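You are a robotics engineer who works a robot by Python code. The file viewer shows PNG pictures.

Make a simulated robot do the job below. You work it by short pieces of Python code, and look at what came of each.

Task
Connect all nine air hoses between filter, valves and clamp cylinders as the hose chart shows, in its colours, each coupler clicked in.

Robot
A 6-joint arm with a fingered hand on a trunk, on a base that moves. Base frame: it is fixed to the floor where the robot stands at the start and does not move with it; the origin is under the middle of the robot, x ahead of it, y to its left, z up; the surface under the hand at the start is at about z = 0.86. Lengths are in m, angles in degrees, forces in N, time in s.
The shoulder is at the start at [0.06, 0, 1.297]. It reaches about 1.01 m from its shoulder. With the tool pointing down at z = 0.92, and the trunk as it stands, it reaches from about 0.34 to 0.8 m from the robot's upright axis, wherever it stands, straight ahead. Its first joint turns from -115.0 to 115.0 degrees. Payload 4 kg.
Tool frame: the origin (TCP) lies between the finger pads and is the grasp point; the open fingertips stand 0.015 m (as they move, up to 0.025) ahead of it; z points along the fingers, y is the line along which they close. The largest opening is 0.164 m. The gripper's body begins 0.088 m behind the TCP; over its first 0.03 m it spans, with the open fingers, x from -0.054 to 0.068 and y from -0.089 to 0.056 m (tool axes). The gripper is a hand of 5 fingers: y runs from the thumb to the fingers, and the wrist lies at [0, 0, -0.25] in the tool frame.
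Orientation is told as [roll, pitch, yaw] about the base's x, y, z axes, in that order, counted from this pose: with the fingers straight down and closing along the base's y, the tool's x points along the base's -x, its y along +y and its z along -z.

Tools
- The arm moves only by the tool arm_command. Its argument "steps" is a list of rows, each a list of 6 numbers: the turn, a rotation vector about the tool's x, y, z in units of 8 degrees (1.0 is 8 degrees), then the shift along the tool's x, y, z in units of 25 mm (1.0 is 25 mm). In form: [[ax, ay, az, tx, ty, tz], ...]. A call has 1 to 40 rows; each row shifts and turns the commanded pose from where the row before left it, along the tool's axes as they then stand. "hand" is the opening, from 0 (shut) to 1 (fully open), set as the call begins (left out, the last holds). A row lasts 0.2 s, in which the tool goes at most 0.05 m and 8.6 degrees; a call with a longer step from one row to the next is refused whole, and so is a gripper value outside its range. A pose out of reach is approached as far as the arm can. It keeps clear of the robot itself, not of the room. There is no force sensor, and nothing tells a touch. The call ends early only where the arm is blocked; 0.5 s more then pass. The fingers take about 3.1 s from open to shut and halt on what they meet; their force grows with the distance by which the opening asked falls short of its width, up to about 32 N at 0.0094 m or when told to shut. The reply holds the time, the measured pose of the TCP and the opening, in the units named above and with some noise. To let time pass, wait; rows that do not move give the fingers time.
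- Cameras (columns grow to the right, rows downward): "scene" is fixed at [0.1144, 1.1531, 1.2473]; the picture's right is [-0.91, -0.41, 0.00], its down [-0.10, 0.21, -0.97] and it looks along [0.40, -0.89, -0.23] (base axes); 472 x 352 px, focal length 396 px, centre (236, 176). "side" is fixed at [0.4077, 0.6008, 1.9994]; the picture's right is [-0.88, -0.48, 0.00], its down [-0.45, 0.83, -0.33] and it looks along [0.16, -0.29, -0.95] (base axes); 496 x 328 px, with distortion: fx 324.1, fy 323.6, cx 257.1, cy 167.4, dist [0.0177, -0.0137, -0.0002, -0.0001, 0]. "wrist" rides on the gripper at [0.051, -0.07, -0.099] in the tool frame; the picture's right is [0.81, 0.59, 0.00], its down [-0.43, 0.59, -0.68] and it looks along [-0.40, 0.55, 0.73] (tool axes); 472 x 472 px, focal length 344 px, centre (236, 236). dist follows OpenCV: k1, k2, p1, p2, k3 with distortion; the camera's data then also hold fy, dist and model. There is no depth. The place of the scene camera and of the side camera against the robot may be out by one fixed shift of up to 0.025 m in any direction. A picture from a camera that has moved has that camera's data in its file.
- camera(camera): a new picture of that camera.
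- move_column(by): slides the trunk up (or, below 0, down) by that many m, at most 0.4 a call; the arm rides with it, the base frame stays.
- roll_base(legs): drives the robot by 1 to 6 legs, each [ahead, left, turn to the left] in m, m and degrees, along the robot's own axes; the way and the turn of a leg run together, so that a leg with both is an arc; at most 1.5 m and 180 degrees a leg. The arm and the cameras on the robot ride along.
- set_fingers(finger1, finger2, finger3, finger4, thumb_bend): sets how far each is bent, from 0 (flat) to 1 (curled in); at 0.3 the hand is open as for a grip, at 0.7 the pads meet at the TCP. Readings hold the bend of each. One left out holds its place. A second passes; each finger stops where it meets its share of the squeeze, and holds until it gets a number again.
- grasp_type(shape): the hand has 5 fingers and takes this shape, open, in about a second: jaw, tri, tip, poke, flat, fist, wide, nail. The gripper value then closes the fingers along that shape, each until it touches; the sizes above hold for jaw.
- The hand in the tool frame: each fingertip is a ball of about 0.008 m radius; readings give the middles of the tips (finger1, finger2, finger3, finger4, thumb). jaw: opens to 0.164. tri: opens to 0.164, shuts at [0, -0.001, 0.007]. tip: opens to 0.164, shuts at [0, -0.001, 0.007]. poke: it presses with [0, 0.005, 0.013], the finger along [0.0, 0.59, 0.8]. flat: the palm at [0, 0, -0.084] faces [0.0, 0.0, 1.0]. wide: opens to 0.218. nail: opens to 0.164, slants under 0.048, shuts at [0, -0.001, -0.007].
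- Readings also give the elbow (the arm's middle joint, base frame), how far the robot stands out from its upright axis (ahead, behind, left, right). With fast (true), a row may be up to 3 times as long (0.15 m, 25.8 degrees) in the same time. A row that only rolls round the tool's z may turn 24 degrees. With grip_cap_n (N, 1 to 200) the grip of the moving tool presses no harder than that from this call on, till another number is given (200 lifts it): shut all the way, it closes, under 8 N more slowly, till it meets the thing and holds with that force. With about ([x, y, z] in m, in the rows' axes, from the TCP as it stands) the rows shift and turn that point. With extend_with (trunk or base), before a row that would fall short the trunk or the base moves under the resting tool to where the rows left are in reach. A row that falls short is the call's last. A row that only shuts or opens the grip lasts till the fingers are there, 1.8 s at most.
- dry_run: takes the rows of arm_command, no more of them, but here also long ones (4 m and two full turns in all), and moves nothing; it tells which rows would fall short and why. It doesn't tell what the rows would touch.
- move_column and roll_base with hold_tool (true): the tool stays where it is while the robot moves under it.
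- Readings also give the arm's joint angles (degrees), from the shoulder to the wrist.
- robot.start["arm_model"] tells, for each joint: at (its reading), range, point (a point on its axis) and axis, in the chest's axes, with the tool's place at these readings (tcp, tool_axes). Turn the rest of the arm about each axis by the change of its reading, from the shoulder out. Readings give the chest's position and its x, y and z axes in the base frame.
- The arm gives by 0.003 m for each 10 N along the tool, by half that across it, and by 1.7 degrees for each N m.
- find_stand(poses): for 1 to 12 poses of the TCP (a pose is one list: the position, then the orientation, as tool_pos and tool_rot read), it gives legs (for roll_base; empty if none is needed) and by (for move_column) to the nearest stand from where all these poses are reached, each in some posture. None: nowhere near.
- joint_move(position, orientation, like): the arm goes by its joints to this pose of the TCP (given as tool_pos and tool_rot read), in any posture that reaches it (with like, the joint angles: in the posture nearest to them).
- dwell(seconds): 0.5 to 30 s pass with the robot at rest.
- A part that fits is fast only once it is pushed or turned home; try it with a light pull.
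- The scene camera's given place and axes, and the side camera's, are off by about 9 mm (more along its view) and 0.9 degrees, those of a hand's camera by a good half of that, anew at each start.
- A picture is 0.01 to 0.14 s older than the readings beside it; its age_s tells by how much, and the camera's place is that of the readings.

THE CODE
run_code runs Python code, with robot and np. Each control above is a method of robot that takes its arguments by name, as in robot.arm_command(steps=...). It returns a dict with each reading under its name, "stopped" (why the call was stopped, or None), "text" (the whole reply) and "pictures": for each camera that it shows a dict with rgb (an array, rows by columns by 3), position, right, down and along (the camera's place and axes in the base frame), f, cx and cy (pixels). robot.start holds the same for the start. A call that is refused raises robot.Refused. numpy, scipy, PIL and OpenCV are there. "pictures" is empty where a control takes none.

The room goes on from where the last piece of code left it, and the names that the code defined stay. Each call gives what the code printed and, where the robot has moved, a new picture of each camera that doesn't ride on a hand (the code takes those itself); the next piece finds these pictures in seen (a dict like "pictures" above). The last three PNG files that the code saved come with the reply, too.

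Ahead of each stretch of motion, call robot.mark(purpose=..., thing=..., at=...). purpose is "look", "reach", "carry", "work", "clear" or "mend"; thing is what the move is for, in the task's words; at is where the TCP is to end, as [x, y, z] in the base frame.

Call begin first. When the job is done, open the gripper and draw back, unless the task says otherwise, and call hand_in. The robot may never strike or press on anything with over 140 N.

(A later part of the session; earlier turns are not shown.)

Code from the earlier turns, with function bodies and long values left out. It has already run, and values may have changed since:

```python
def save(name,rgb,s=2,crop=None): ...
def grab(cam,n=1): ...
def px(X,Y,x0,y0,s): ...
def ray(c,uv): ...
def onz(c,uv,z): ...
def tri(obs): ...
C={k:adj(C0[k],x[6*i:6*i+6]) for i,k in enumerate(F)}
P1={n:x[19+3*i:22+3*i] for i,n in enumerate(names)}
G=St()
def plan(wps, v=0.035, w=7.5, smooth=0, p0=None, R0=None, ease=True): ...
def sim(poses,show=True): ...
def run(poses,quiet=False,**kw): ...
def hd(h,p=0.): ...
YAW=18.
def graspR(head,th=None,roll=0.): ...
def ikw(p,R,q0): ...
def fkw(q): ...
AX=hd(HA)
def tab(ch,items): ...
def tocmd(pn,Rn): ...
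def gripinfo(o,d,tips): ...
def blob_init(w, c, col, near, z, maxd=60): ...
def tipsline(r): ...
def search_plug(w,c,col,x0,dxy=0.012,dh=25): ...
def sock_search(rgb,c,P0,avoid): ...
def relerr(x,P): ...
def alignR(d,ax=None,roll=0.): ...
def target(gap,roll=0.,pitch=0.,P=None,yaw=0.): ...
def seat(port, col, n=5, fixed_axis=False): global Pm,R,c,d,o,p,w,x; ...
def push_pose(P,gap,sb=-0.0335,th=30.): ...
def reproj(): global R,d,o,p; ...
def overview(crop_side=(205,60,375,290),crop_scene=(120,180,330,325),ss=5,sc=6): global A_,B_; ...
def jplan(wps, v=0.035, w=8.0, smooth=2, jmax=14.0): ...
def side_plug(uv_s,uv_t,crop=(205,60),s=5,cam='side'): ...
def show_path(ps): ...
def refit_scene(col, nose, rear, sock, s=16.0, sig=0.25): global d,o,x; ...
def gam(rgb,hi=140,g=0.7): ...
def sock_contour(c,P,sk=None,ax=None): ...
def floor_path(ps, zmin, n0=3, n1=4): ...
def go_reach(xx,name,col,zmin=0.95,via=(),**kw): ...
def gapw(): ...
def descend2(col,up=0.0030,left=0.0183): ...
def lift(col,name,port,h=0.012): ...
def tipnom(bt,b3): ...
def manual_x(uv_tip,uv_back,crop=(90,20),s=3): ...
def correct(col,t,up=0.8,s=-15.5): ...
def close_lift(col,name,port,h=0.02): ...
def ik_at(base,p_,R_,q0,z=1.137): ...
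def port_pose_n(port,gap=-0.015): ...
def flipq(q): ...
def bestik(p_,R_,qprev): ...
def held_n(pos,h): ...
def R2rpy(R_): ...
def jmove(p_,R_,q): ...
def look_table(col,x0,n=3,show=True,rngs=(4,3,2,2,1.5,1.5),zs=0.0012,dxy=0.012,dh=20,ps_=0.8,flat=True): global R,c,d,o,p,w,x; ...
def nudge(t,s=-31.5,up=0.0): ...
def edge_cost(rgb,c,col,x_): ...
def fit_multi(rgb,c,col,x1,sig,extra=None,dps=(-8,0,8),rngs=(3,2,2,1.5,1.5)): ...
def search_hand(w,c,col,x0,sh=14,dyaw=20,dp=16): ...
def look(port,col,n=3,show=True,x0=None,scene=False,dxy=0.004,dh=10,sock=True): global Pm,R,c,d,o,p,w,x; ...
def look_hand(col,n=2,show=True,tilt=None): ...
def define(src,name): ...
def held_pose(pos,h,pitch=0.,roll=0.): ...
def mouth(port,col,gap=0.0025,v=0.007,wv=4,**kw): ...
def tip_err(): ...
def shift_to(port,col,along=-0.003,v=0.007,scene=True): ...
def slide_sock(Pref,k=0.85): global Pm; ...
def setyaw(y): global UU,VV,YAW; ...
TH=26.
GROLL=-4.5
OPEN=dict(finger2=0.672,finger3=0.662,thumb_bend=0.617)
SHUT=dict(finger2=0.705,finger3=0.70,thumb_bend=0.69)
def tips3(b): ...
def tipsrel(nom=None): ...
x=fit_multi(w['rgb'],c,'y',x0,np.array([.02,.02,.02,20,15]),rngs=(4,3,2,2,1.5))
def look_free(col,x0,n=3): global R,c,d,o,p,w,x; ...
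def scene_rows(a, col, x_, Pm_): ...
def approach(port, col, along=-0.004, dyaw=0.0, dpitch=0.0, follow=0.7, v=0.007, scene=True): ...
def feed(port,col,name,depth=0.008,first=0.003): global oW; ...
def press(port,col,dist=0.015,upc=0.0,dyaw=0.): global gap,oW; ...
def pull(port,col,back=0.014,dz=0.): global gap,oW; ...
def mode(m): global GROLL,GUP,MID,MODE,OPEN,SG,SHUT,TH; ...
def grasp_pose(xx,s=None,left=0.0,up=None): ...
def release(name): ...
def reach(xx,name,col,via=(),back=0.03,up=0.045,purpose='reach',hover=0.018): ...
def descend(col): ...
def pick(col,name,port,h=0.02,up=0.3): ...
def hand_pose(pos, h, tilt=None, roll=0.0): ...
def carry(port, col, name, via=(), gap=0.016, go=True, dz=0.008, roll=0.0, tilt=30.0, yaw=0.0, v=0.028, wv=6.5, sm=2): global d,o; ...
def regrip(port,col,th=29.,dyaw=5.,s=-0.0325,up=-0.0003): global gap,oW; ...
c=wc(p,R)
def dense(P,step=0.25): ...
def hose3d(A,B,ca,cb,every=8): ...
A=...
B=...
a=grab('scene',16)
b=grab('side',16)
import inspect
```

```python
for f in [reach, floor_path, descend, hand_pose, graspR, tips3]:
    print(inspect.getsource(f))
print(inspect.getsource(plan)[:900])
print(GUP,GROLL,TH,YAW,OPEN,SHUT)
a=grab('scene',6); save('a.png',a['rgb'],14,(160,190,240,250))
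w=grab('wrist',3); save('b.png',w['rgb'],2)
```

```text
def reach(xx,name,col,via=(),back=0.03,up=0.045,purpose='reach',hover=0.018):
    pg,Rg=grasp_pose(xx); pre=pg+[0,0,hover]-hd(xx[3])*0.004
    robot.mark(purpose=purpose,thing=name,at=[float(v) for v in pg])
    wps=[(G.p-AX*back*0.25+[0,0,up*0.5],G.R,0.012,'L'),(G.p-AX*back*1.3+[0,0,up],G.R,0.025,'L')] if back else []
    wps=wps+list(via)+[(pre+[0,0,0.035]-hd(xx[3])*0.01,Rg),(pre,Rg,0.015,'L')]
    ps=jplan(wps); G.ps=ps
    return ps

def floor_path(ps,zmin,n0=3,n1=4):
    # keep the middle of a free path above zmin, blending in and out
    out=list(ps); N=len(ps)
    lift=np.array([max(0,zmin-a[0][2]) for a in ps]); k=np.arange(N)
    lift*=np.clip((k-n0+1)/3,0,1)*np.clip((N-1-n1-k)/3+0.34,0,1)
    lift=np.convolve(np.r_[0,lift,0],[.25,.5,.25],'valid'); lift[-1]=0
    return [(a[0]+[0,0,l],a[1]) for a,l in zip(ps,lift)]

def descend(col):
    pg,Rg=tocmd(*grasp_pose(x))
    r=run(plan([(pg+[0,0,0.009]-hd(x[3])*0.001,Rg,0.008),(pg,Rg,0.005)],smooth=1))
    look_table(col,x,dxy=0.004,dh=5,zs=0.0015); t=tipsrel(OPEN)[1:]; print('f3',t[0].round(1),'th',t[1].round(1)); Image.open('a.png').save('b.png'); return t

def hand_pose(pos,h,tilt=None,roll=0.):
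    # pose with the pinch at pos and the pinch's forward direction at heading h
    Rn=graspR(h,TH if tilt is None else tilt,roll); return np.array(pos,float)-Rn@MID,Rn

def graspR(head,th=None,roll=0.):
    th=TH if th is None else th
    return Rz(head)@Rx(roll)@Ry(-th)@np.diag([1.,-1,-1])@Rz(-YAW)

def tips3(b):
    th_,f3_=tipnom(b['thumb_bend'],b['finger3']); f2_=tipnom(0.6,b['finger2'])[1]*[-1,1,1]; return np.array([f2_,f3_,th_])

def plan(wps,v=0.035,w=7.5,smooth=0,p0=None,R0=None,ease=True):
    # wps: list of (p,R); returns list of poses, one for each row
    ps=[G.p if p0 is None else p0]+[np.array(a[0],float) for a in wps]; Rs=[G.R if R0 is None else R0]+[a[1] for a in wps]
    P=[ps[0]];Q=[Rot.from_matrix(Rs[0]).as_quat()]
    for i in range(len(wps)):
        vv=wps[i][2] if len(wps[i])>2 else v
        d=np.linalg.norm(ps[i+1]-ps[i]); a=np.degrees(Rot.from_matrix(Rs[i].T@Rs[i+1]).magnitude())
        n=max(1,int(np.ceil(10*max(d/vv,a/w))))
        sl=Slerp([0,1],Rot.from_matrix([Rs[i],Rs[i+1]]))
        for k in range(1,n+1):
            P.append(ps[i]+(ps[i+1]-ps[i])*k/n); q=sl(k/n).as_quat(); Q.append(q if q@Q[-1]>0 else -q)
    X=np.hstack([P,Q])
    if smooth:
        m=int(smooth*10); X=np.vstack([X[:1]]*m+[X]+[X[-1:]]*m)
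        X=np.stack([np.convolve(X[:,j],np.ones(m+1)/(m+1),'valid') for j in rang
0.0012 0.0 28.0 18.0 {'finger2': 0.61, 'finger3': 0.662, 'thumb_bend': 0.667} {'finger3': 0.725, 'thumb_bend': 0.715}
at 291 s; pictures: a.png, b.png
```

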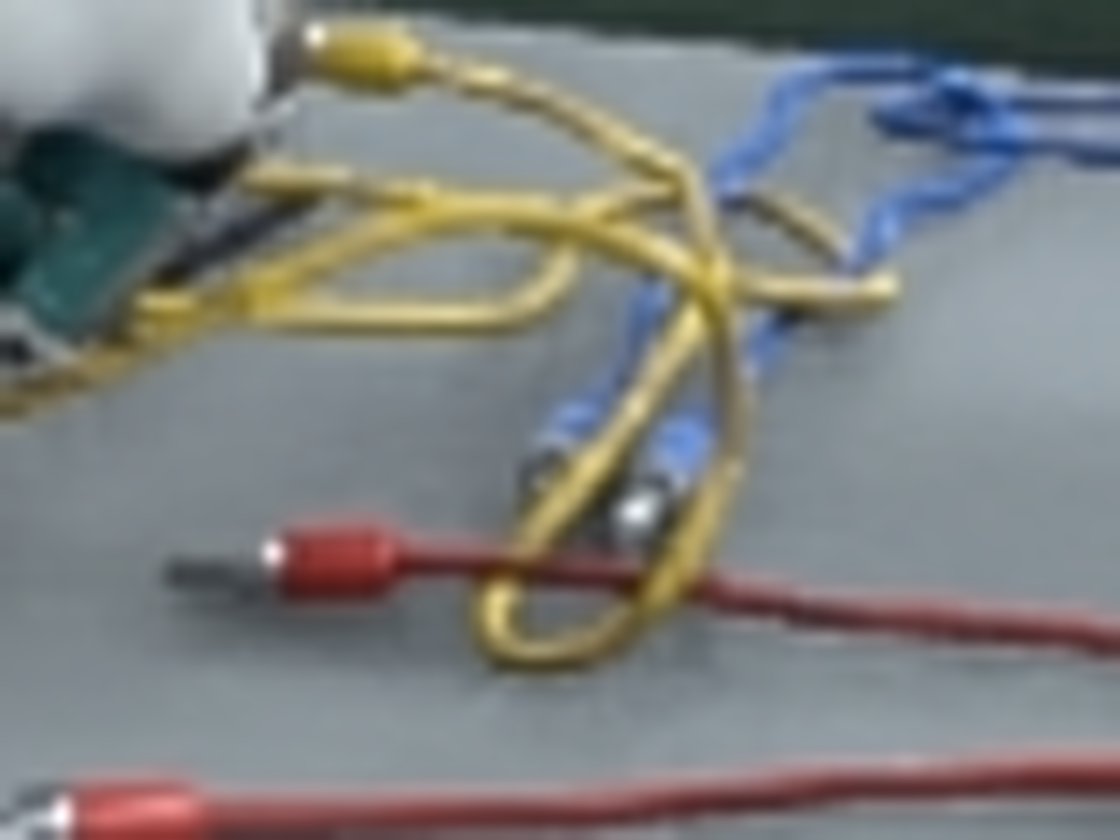

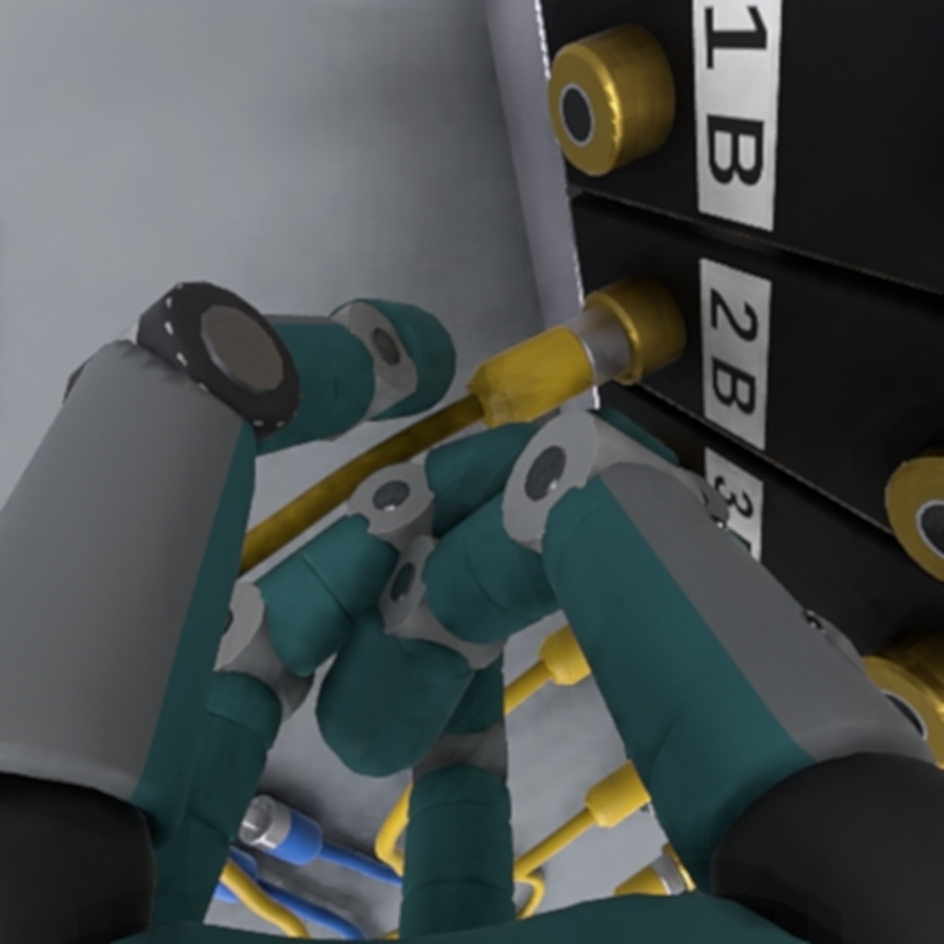

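```python
xx=np.r_[0.689,0.2554,0.8705,12.,-4.]
pg,Rg=grasp_pose(xx); print(pg)
ps=reach(xx,'red hose coupler','r',via=[(pg+[0.012,0.006,0.092],Rg)],back=0.02,up=0.05,hover=0.022)
show_path(ps); Q,e=sim(ps)
```

```text
[0.65925372 0.24892387 0.88148245]
rows 12 qmin [-29.  31.  76. -18.  20.  94.] qmax [-25.  49. 102. -12.  30. 104.]  zmin 0.903 zmax 0.972
[[ 0.747  0.33   0.922 10.482]
 [ 0.729  0.326  0.959 10.532]
 [ 0.673  0.261  0.967 11.87 ]
 [ 0.652  0.247  0.918 11.999]]
rows 12 min [-29.  31.   0.  76. -18.  20.  94.] max [-25.  49.   0. 102. -12.  30. 104.] end [-25.  36.   0. 101. -15.  20.  97.] err 0.0 maxstep 5.5
at 291 s; pictures: none, as the robot has not moved
```

```python
r=run(ps); tipsline(r)
look_free('r',xx)
a=grab('scene',5); save('b.png',a['rgb'],12,(155,180,245,250))
save('c.png',w['rgb'],2)
```

```text
t 293.3 stopped None pos [0.6541, 0.2477, 0.9027] err mm [-1.2 -0.4 -0.8] deg [-0.1  0.2  0.1] q [-24.5, 35.8, 0.0, 100.9, -14.3, 20.3, 96.8]
t 293.3 bend [1.0, 0.61, 0.66, 0.84, 0.66] f2 [15.5 21.6  5.8] f3 [-9.2 13.2  6.3] th [ -0.4 -15.9   5.3] f3-th 30.4
costs [(50.9, np.float64(-1.6)), (51.1, np.float64(-1.6)), (51.1, np.float64(-1.5))] fit [0.6896 0.2521 0.8691] [18.4 -1.5] {'s': (28, -0.2), 'f': (15, 0.05), 'h': (6, 0.09), 'c': (14, 0.36), 'n': (17, 0.25), 'e': (10, 0.09), 't': (4, -0.41)} sd [0.22 0.2  0.4  0.41 0.62]
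tip z 0.8684
[[-13.9  -9.9  35.8]
 [-38.   -6.7  24.3]
 [-34.2  21.8  24.8]]
a.png crop (170, 80, 370, 240) s 5
at 295 s; pictures: scene, side, a.png, b.png, c.png
```

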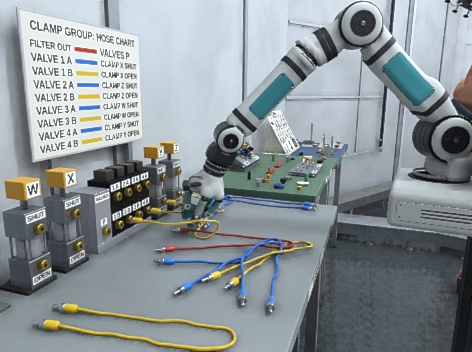

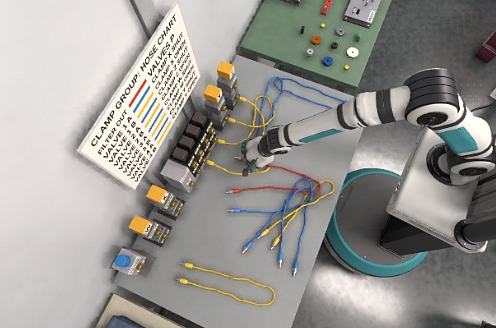

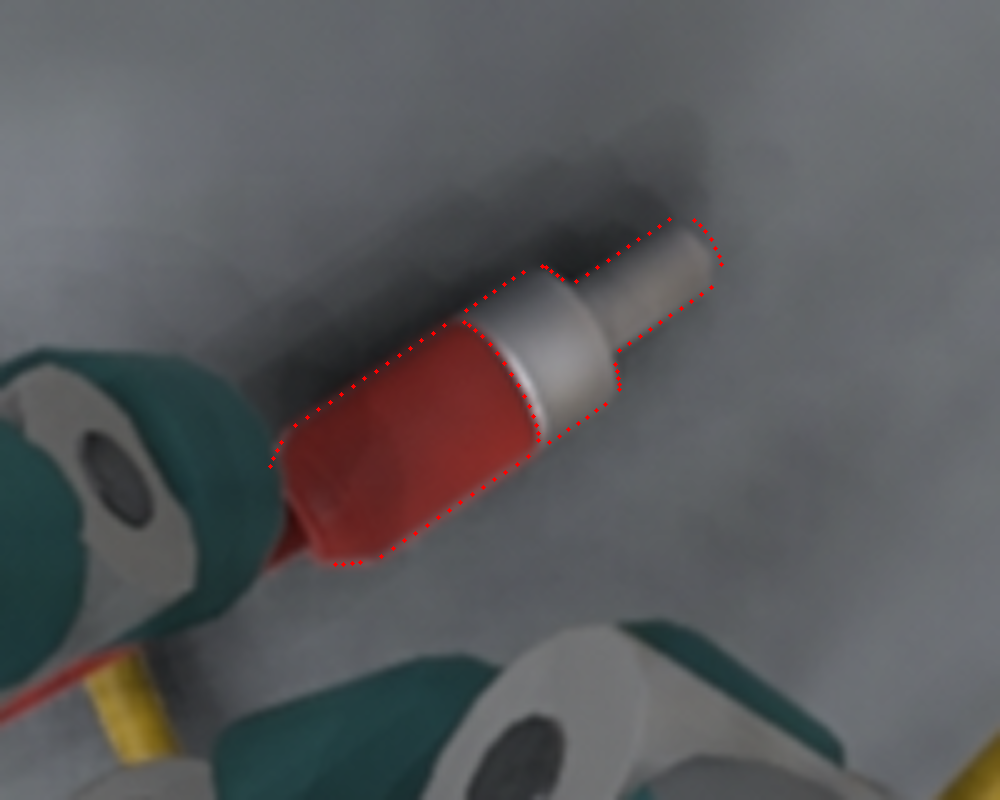

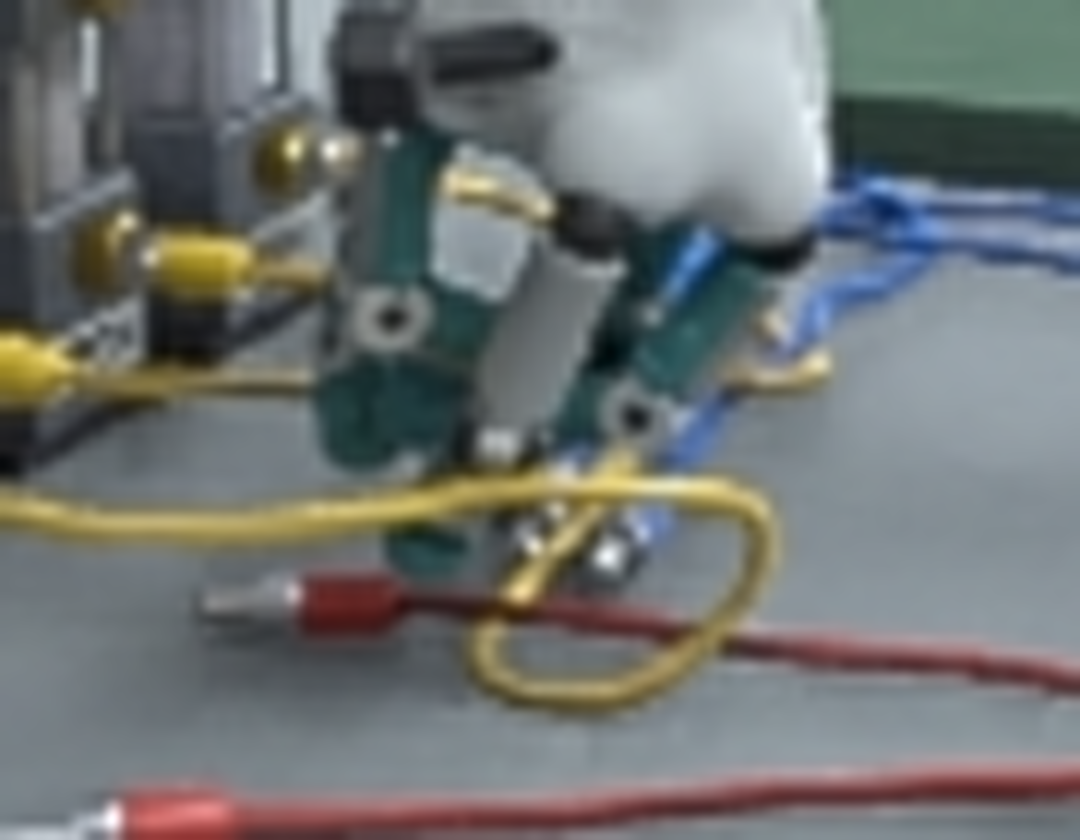

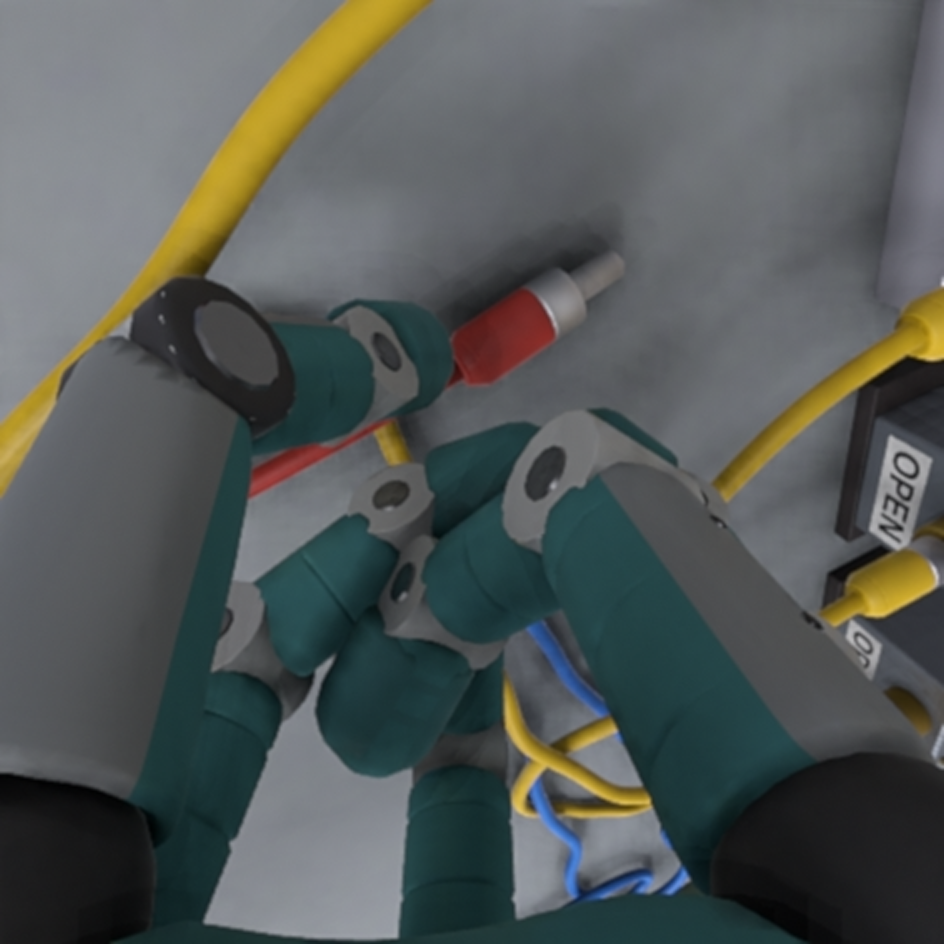

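```python
q_=onz(c,np.array([192,213.]),0.864); print('yellow crossing s',((q_-x[:3])@hd(x[3]))*1e3)
x[4]=0.; x[2]=0.869
t=descend('r'); print(t.mean(0))
save('c.png',w['rgb'],2)
```

```text
yellow crossing s -45.132276193182655
t 297.1 stopped None pos [0.6588, 0.2419, 0.8782] err mm [-1.5  0.4 -0.1] deg [0.1 0.3 0.2] q [-22.6, 37.6, 0.0, 104.0, -10.2, 10.6, 85.8]
off [-1.2  1.  -0.5] fit [0.6888 0.2523 0.8694] [17.9 -2.2] {'s': (28, -0.22), 'f': (15, -0.13), 'h': (4, 0.18), 'c': (14, -0.17), 'n': (18, 0.18), 'e': (10, 0.21), 't': (6, 0.27)} sd [0.24 0.16 0.32 0.28 0.38]
a.png crop (90, 20, 400, 300) s 3
f3 [-32.4 -14.9  -1.5] th [-32.2  13.9  -1.1]
[-32.30428935  -0.50058417  -1.30934114]
at 297 s; pictures: scene, side, a.png, b.png, c.png
```

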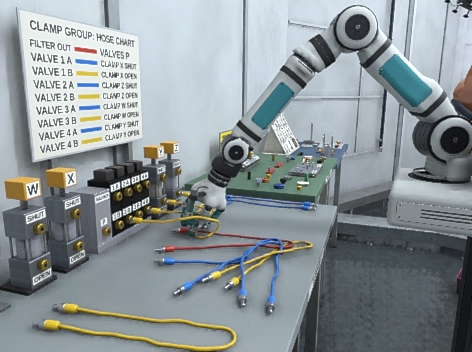

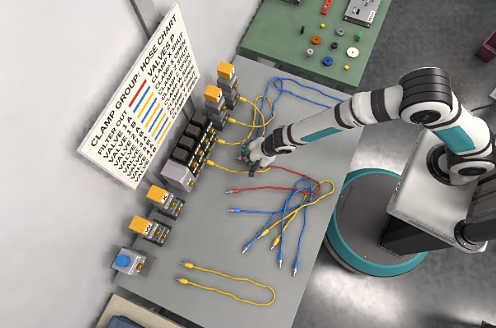

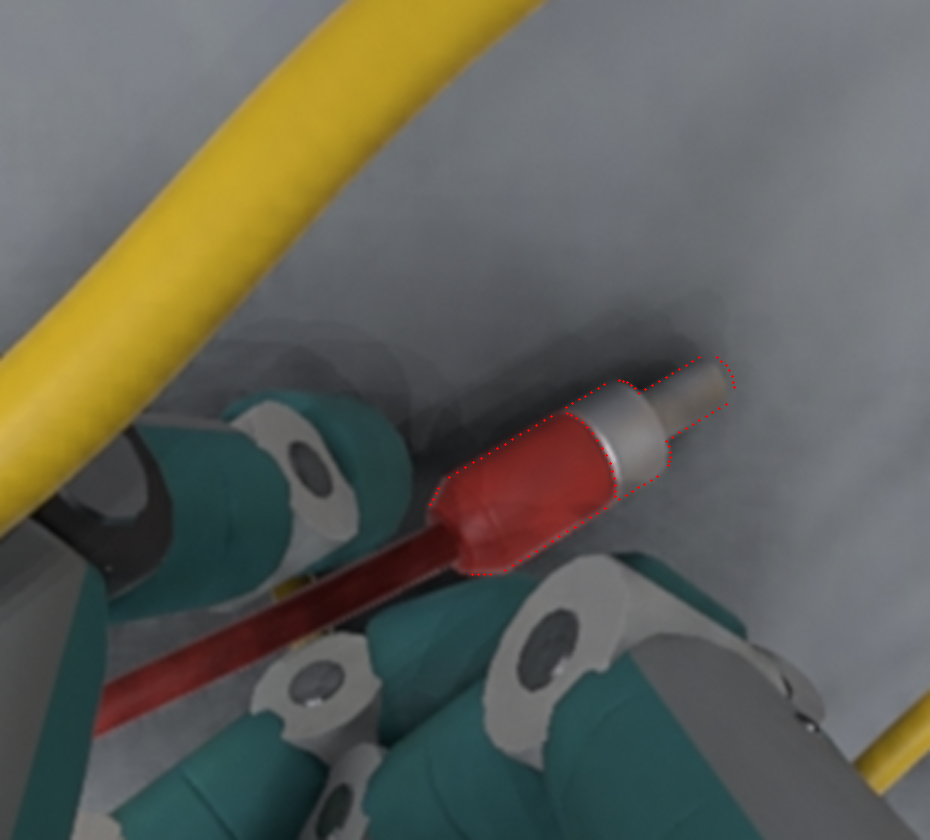

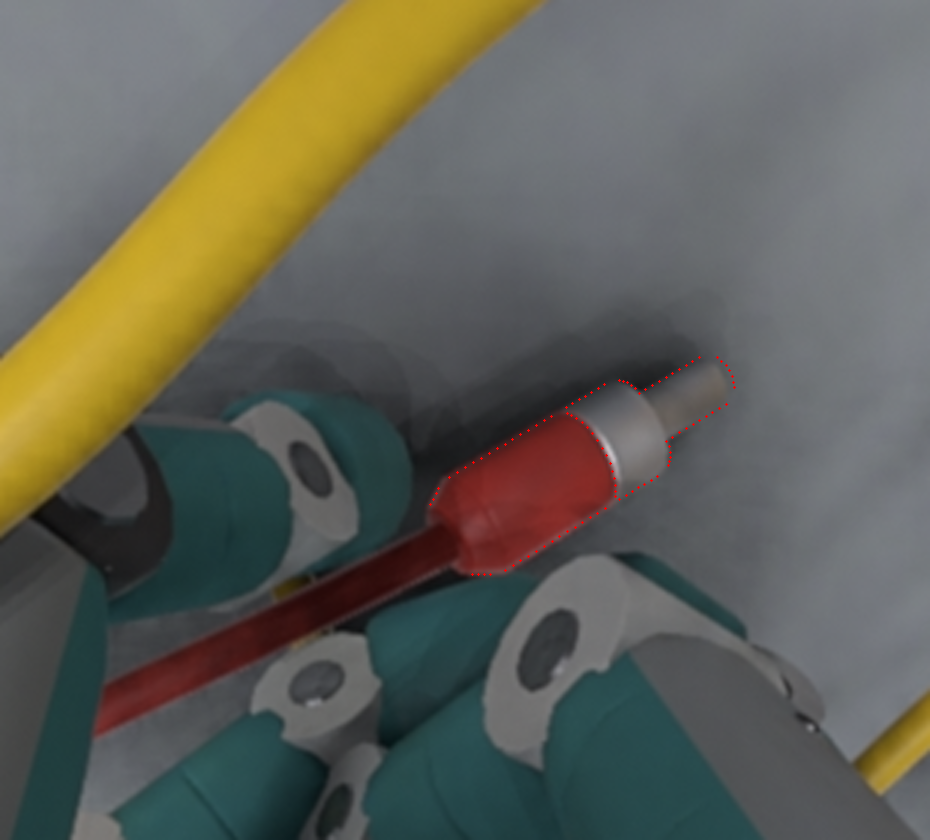

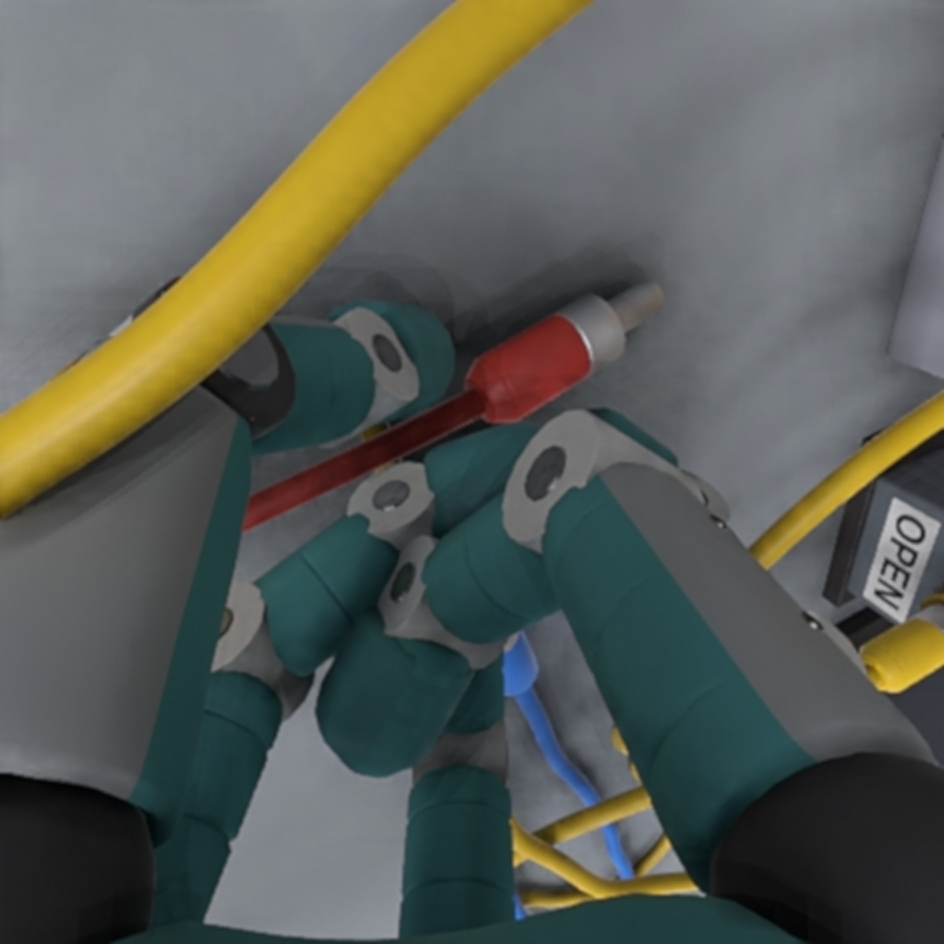

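```python
r=robot.set_fingers(**SHUT); G.last=r; tipsline(r)
robot.mark(purpose='carry',thing='red hose coupler',at=[float(v) for v in P1['P']-AX*0.03+[0,0,0.01]])
r=run([(G.p+[0,-0.012*k*k,0.028*k],G.R) for k in (0.12,0.35,0.7,1.0)],quiet=True); tipsline(r)
look_hand('r',tilt=TH)
save('c.png',w['rgb'],2); a=grab('scene',5); save('b.png',a['rgb'],10,(140,170,250,250))
```

```text
t 298.4 bend [1.0, 0.61, 0.71, 0.84, 0.7] f2 [15.5 21.6  5.8] f3 [-4.8  5.3  4.9] th [  0.1 -15.3   9. ] f3-th 21.6
t 299.6 bend [1.0, 0.61, 0.71, 0.84, 0.7] f2 [15.5 21.6  5.8] f3 [-2.9  8.2  5.8] th [  0.2 -10.2   6.8] f3-th 18.7
costs [(49.8, np.float64(-15.9)), (49.8, np.float64(-15.9)), (49.9, np.float64(-15.9)), (49.9, np.float64(-15.9)), (50.6, np.float64(-15.9))] fit [0.6917 0.2413 0.8908] [ 21.5 -15.9] {'s': (28, -0.03), 'f': (15, 0.0), 'h': (5, 0.15), 'c': (13, -0.52), 'n': (16, 0.15), 'e': (9, -0.15), 't': (6, 0.2)} sd [0.28 0.18 0.39 0.29 0.33]
inhand [21.   6.8 29.6] tilt 43.9 yaw 2.9
f2 s -17.8 left -14.9 up 16.7 (22.4); f3 s -33.0 left -7.1 up 1.7 (7.3); th s -33.3 left 11.4 up -0.9 (11.4);
at 300 s; pictures: scene, side, a.png, c.png, b.png
```

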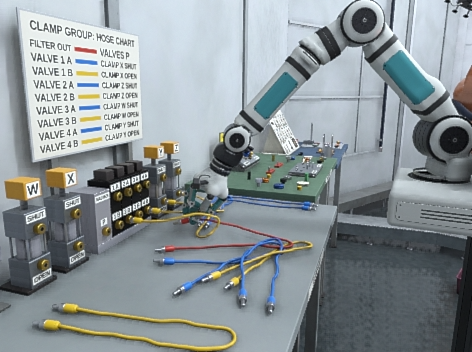

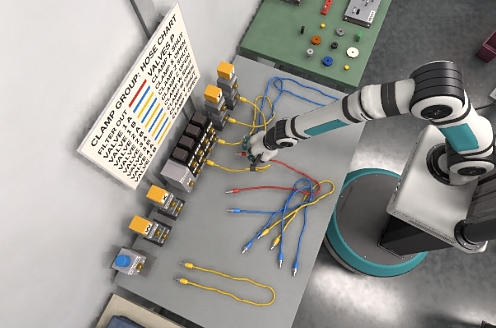

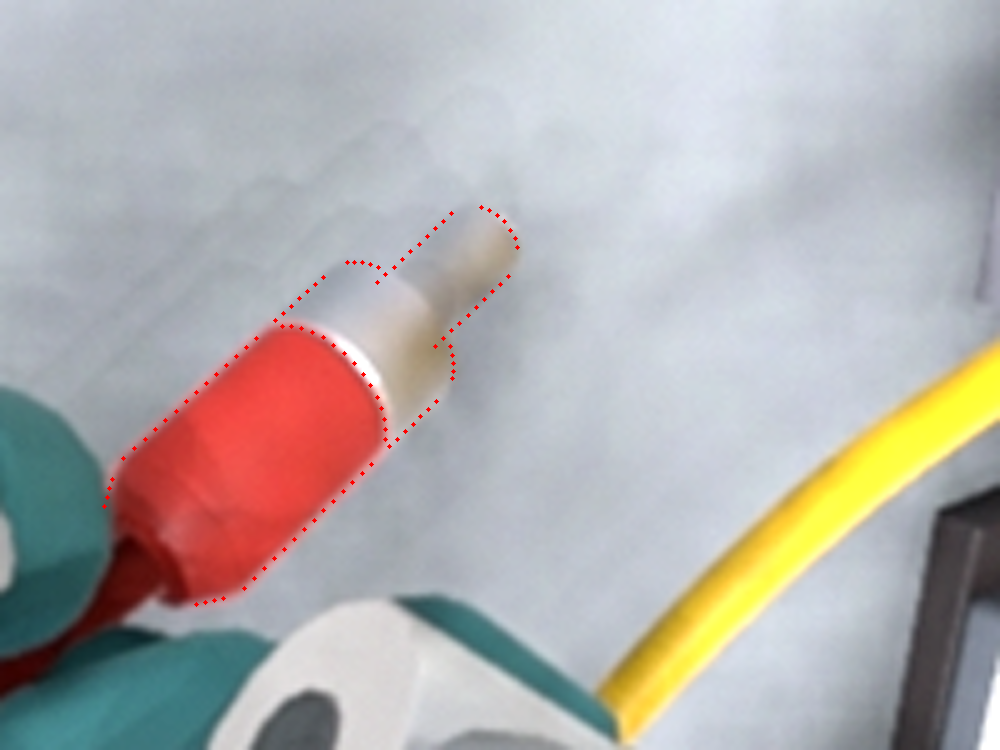

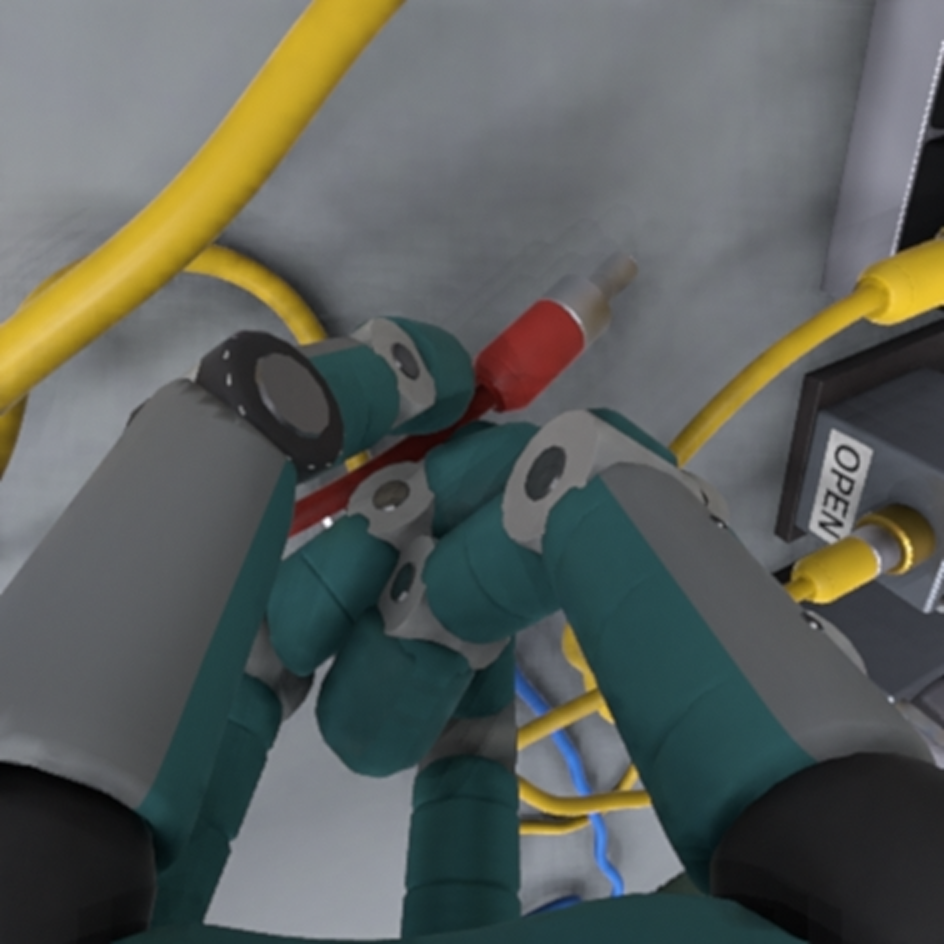

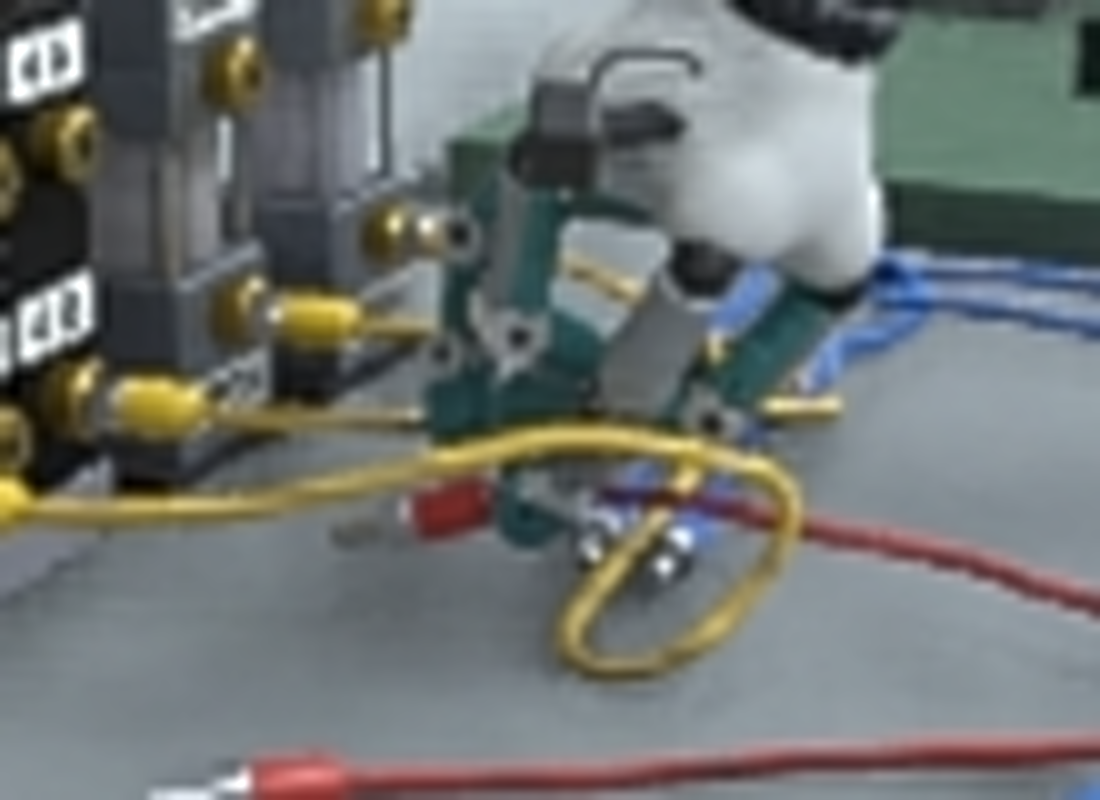

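```python
ps=carry('P','r','red hose coupler',via=[([0.657,0.228,0.96],18,28),([0.655,0.25,1.0],20,29),([0.665,0.33,1.0],20,31),([0.68,0.405,0.955],10,34)],yaw=4,tilt=37,go=False)
```

```text
rows 16 min [-41.  25.   0.  75. -47.  14.  79.] max [-21.  52.   0. 105.  -4.  32. 147.] end [-40.  52.   0.  75. -46.  32. 146.] err 0.0 maxstep 11.5
[[ 0.66   0.229  0.913 18.262]
 [ 0.656  0.237  0.984 18.859]
 [ 0.661  0.303  1.008 19.996]
 [ 0.673  0.375  0.98  13.946]
 [ 0.691  0.419  0.929  2.721]
 [ 0.708  0.423  0.917  1.5  ]]
at 300 s; pictures: none, as the robot has not moved
```

```python
ps=carry('P','r','red hose coupler',via=[([0.657,0.228,0.96],18,28),([0.655,0.25,1.0],20,29),([0.665,0.33,1.0],20,31),([0.68,0.405,0.955],10,34)],yaw=4,tilt=37,go=True,v=0.025)
save('c.png',w['rgb'],2)
```

```text
rows 17 min [-41.  25.   0.  75. -47.  14.  79.] max [-21.  52.   0. 105.  -5.  32. 147.] end [-40.  52.   0.  75. -46.  32. 146.] err 0.0 maxstep 11.0
[[ 0.66   0.229  0.913 18.265]
 [ 0.656  0.234  0.978 18.608]
 [ 0.659  0.288  1.008 20.   ]
 [ 0.669  0.357  0.991 16.427]
 [ 0.683  0.411  0.947  6.478]
 [ 0.705  0.423  0.918  1.5  ]]
t 303.6 stopped None pos [0.7067, 0.4239, 0.9171] err mm [-0.9  0.5 -0.3] deg [-0.2 -0.4 -0.1] q [-40.2, 51.1, 0.0, 75.6, -47.0, 31.2, 146.9]
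t 303.6 bend [1.0, 0.61, 0.71, 0.84, 0.7] f2 [15.5 21.6  5.8] f3 [-2.9  8.2  5.8] th [  0.2 -10.2   6.8] f3-th 18.7
costs [(42.6, np.float64(-0.1)), (42.6, np.float64(-0.1)), (42.7, np.float64(-0.1)), (42.7, np.float64(-0.1)), (42.7, np.float64(-0.1))] fit [0.7425 0.4281 0.9085] [10.4 -0.2] {'s': (28, 0.04), 'f': (15, 0.05), 'h': (5, 0.12), 'c': (14, -0.64), 'n': (19, 0.06), 'e': (9, -0.2), 't': (7, 0.3)} sd [0.25 0.21 0.3  0.28 0.34]
inhand [23.   4.  28.5] tilt 37.5 yaw 8.7
f2 s -17.9 left -16.5 up 17.0 (23.7); f3 s -33.8 left -6.9 up 3.8 (7.9); th s -32.5 left 11.6 up 1.4 (11.7); 
sock [0.7808 0.4302 0.9092] d [ 1.  -0.7 -0.7] {'o': (12, -0.15), 'r': (14, 0.1), 'd': (24, 0.49)} sd [0.25 0.14 0.21]
  vs map [ 1.7 -0.1 -0.7]
tip-sock along,left,up mm [-14.4   3.7  -0.7] yaw 4.9 pitch -0.2
entry err [-14.4   3.5  -0.7]
at 304 s; pictures: scene, side, a.png, c.png
```

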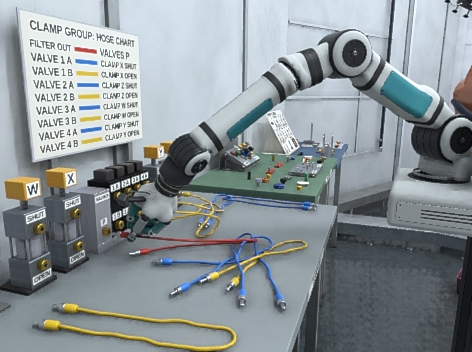

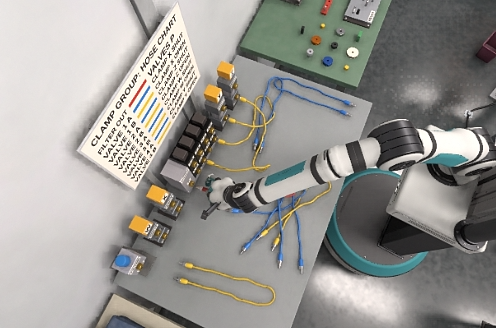

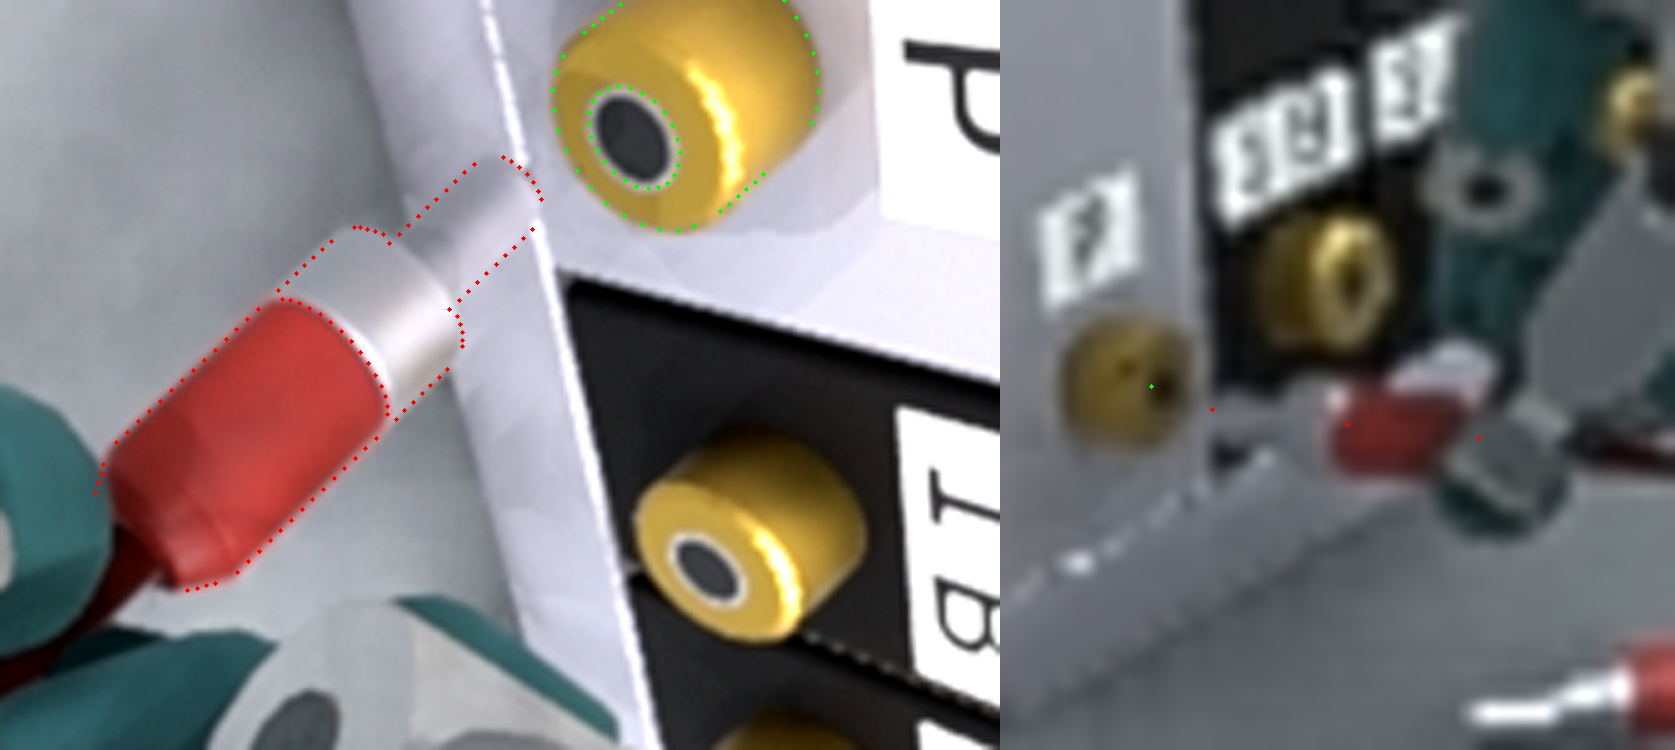

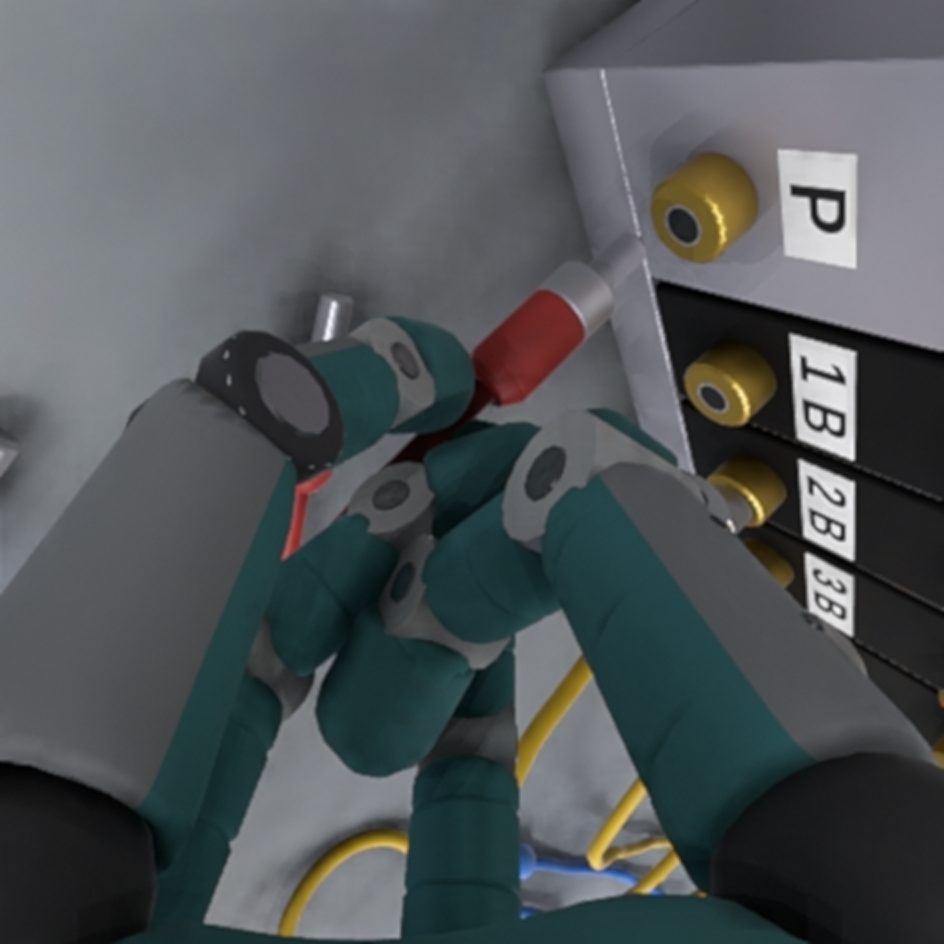

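```python
approach('P','r',along=-0.005,dyaw=-4,dpitch=0,follow=0.85)
```

```text
rows 3 min [-40.  52.   0.  70. -46.  33. 147.] max [-40.  54.   0.  73. -45.  35. 148.] end [-40.  54.   0.  70. -45.  35. 148.] err 0.0 maxstep 2.3
t 304.6 stopped None pos [0.7151, 0.4252, 0.9181] err mm [-1.9  1.   0. ] deg [-0.2  0.1  0.3] q [-40.5, 53.6, 0.0, 70.8, -45.1, 35.5, 147.8]
t 304.6 bend [1.0, 0.61, 0.71, 0.84, 0.7] f2 [15.5 21.6  5.8] f3 [-2.9  8.2  5.8] th [  0.2 -10.2   6.8] f3-th 18.7
costs [(52.7, np.float64(-0.6)), (52.7, np.float64(-0.6)), (53.1, np.float64(-0.7)), (53.2, np.float64(-0.7)), (53.3, np.float64(-0.6))] fit [0.7512 0.4278 0.9086] [ 7.9 -0.7] {'s': (28, 0.01), 'f': (15, 0.05), 'h': (5, 0.16), 'c': (14, -0.66), 'n': (15, 0.34), 'e': (9, 0.08), 't': (6, -0.0)} sd [0.23 0.23 0.31 0.27 0.32]
inhand [23.   3.3 28.5] tilt 37.6 yaw 10.1
f2 s -18.3 left -16.8 up 17.0 (23.9); f3 s -33.9 left -6.8 up 3.8 (7.8); th s -32.2 left 11.6 up 1.4 (11.7); 
sock [0.7797 0.4297 0.9095] d [ 0.1 -0.2 -0.4] {'o': (12, -0.11), 'r': (10, 0.1), 'd': (19, 0.14)} sd [0.23 0.16 0.22]
  vs map [ 0.7 -0.5 -0.4]
tip-sock along,left,up mm [-4.7  1.8 -1.2] yaw 2.4 pitch -0.7
entry err [-5.   2.  -0.8]
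at 305 s; pictures: scene, side, a.png
```

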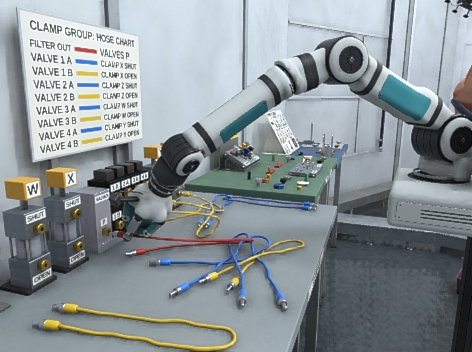

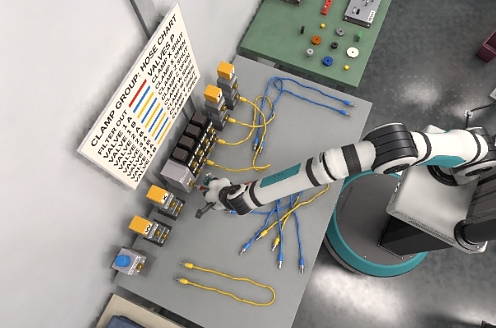

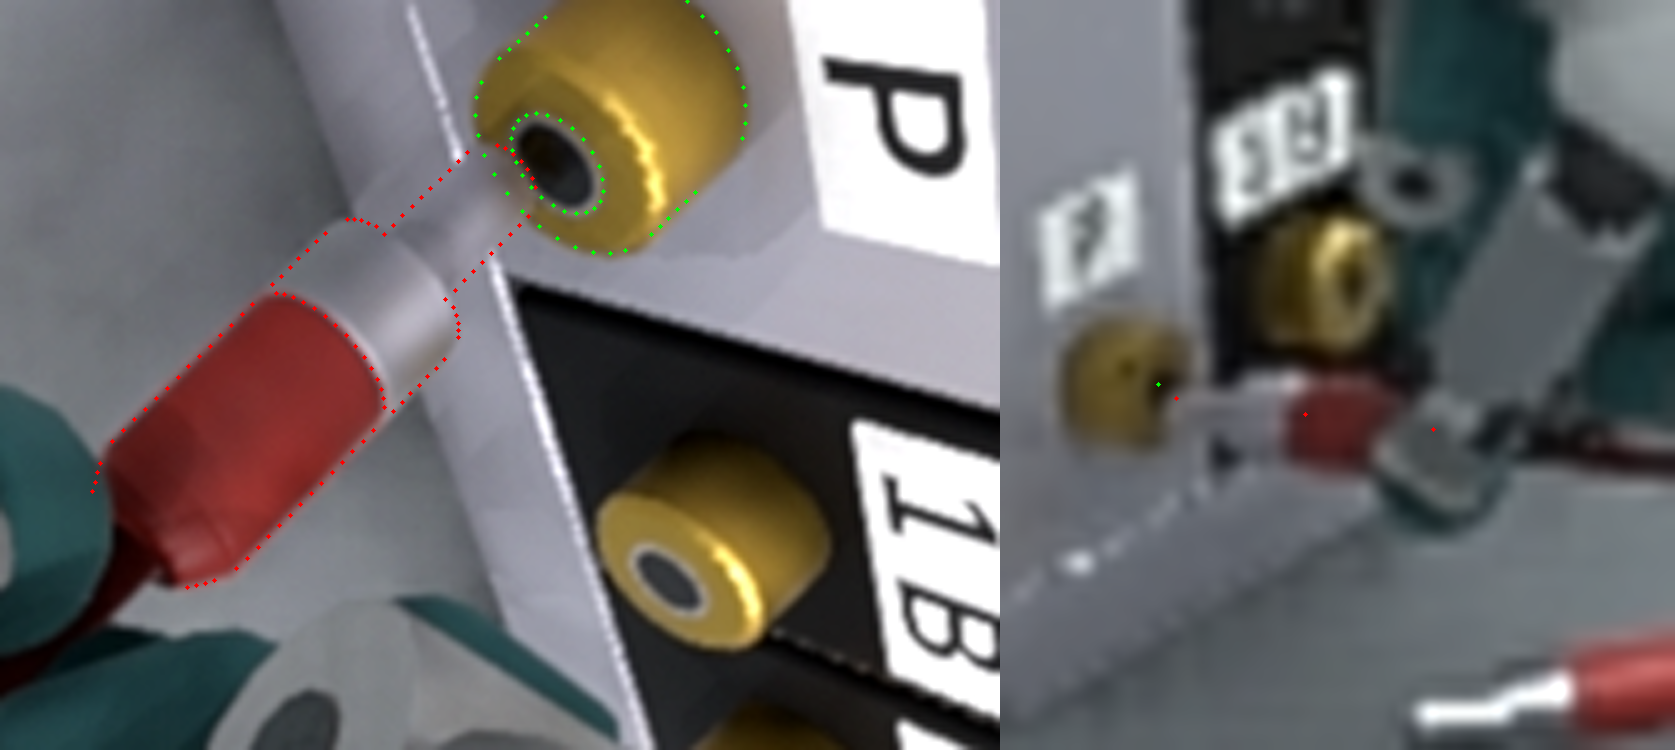

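```python
gap,im=feed('P','r','red hose coupler',depth=0.012)
```

```text
t 306.5 stopped None pos [0.7232, 0.4259, 0.9173] err mm [-10.7   0.2  -1.1] deg [-0.4  0.6  0.1] q [-39.9, 55.4, 0.0, 67.5, -42.5, 36.7, 144.5]
t 306.5 bend [1.0, 0.61, 0.71, 0.84, 0.73] f2 [15.5 21.6  5.8] f3 [-2.9  8.2  5.8] th [-0.5 -8.7  5.7] f3-th 17.1
SEAT P collar gap 16.4 mm yaw 3.1 pitch -2.3 sock in tool [39.4  6.7 40.2] plug in tool [19.4  4.3 24.7] n 53
f2 s -13.7 left -15.3 up 15.8 (21.9); f3 s -28.9 left -5.1 up 2.2 (5.6); th s -28.0 left 11.8 up 0.4 (11.8);
at 306 s; pictures: scene, side, a.png
```

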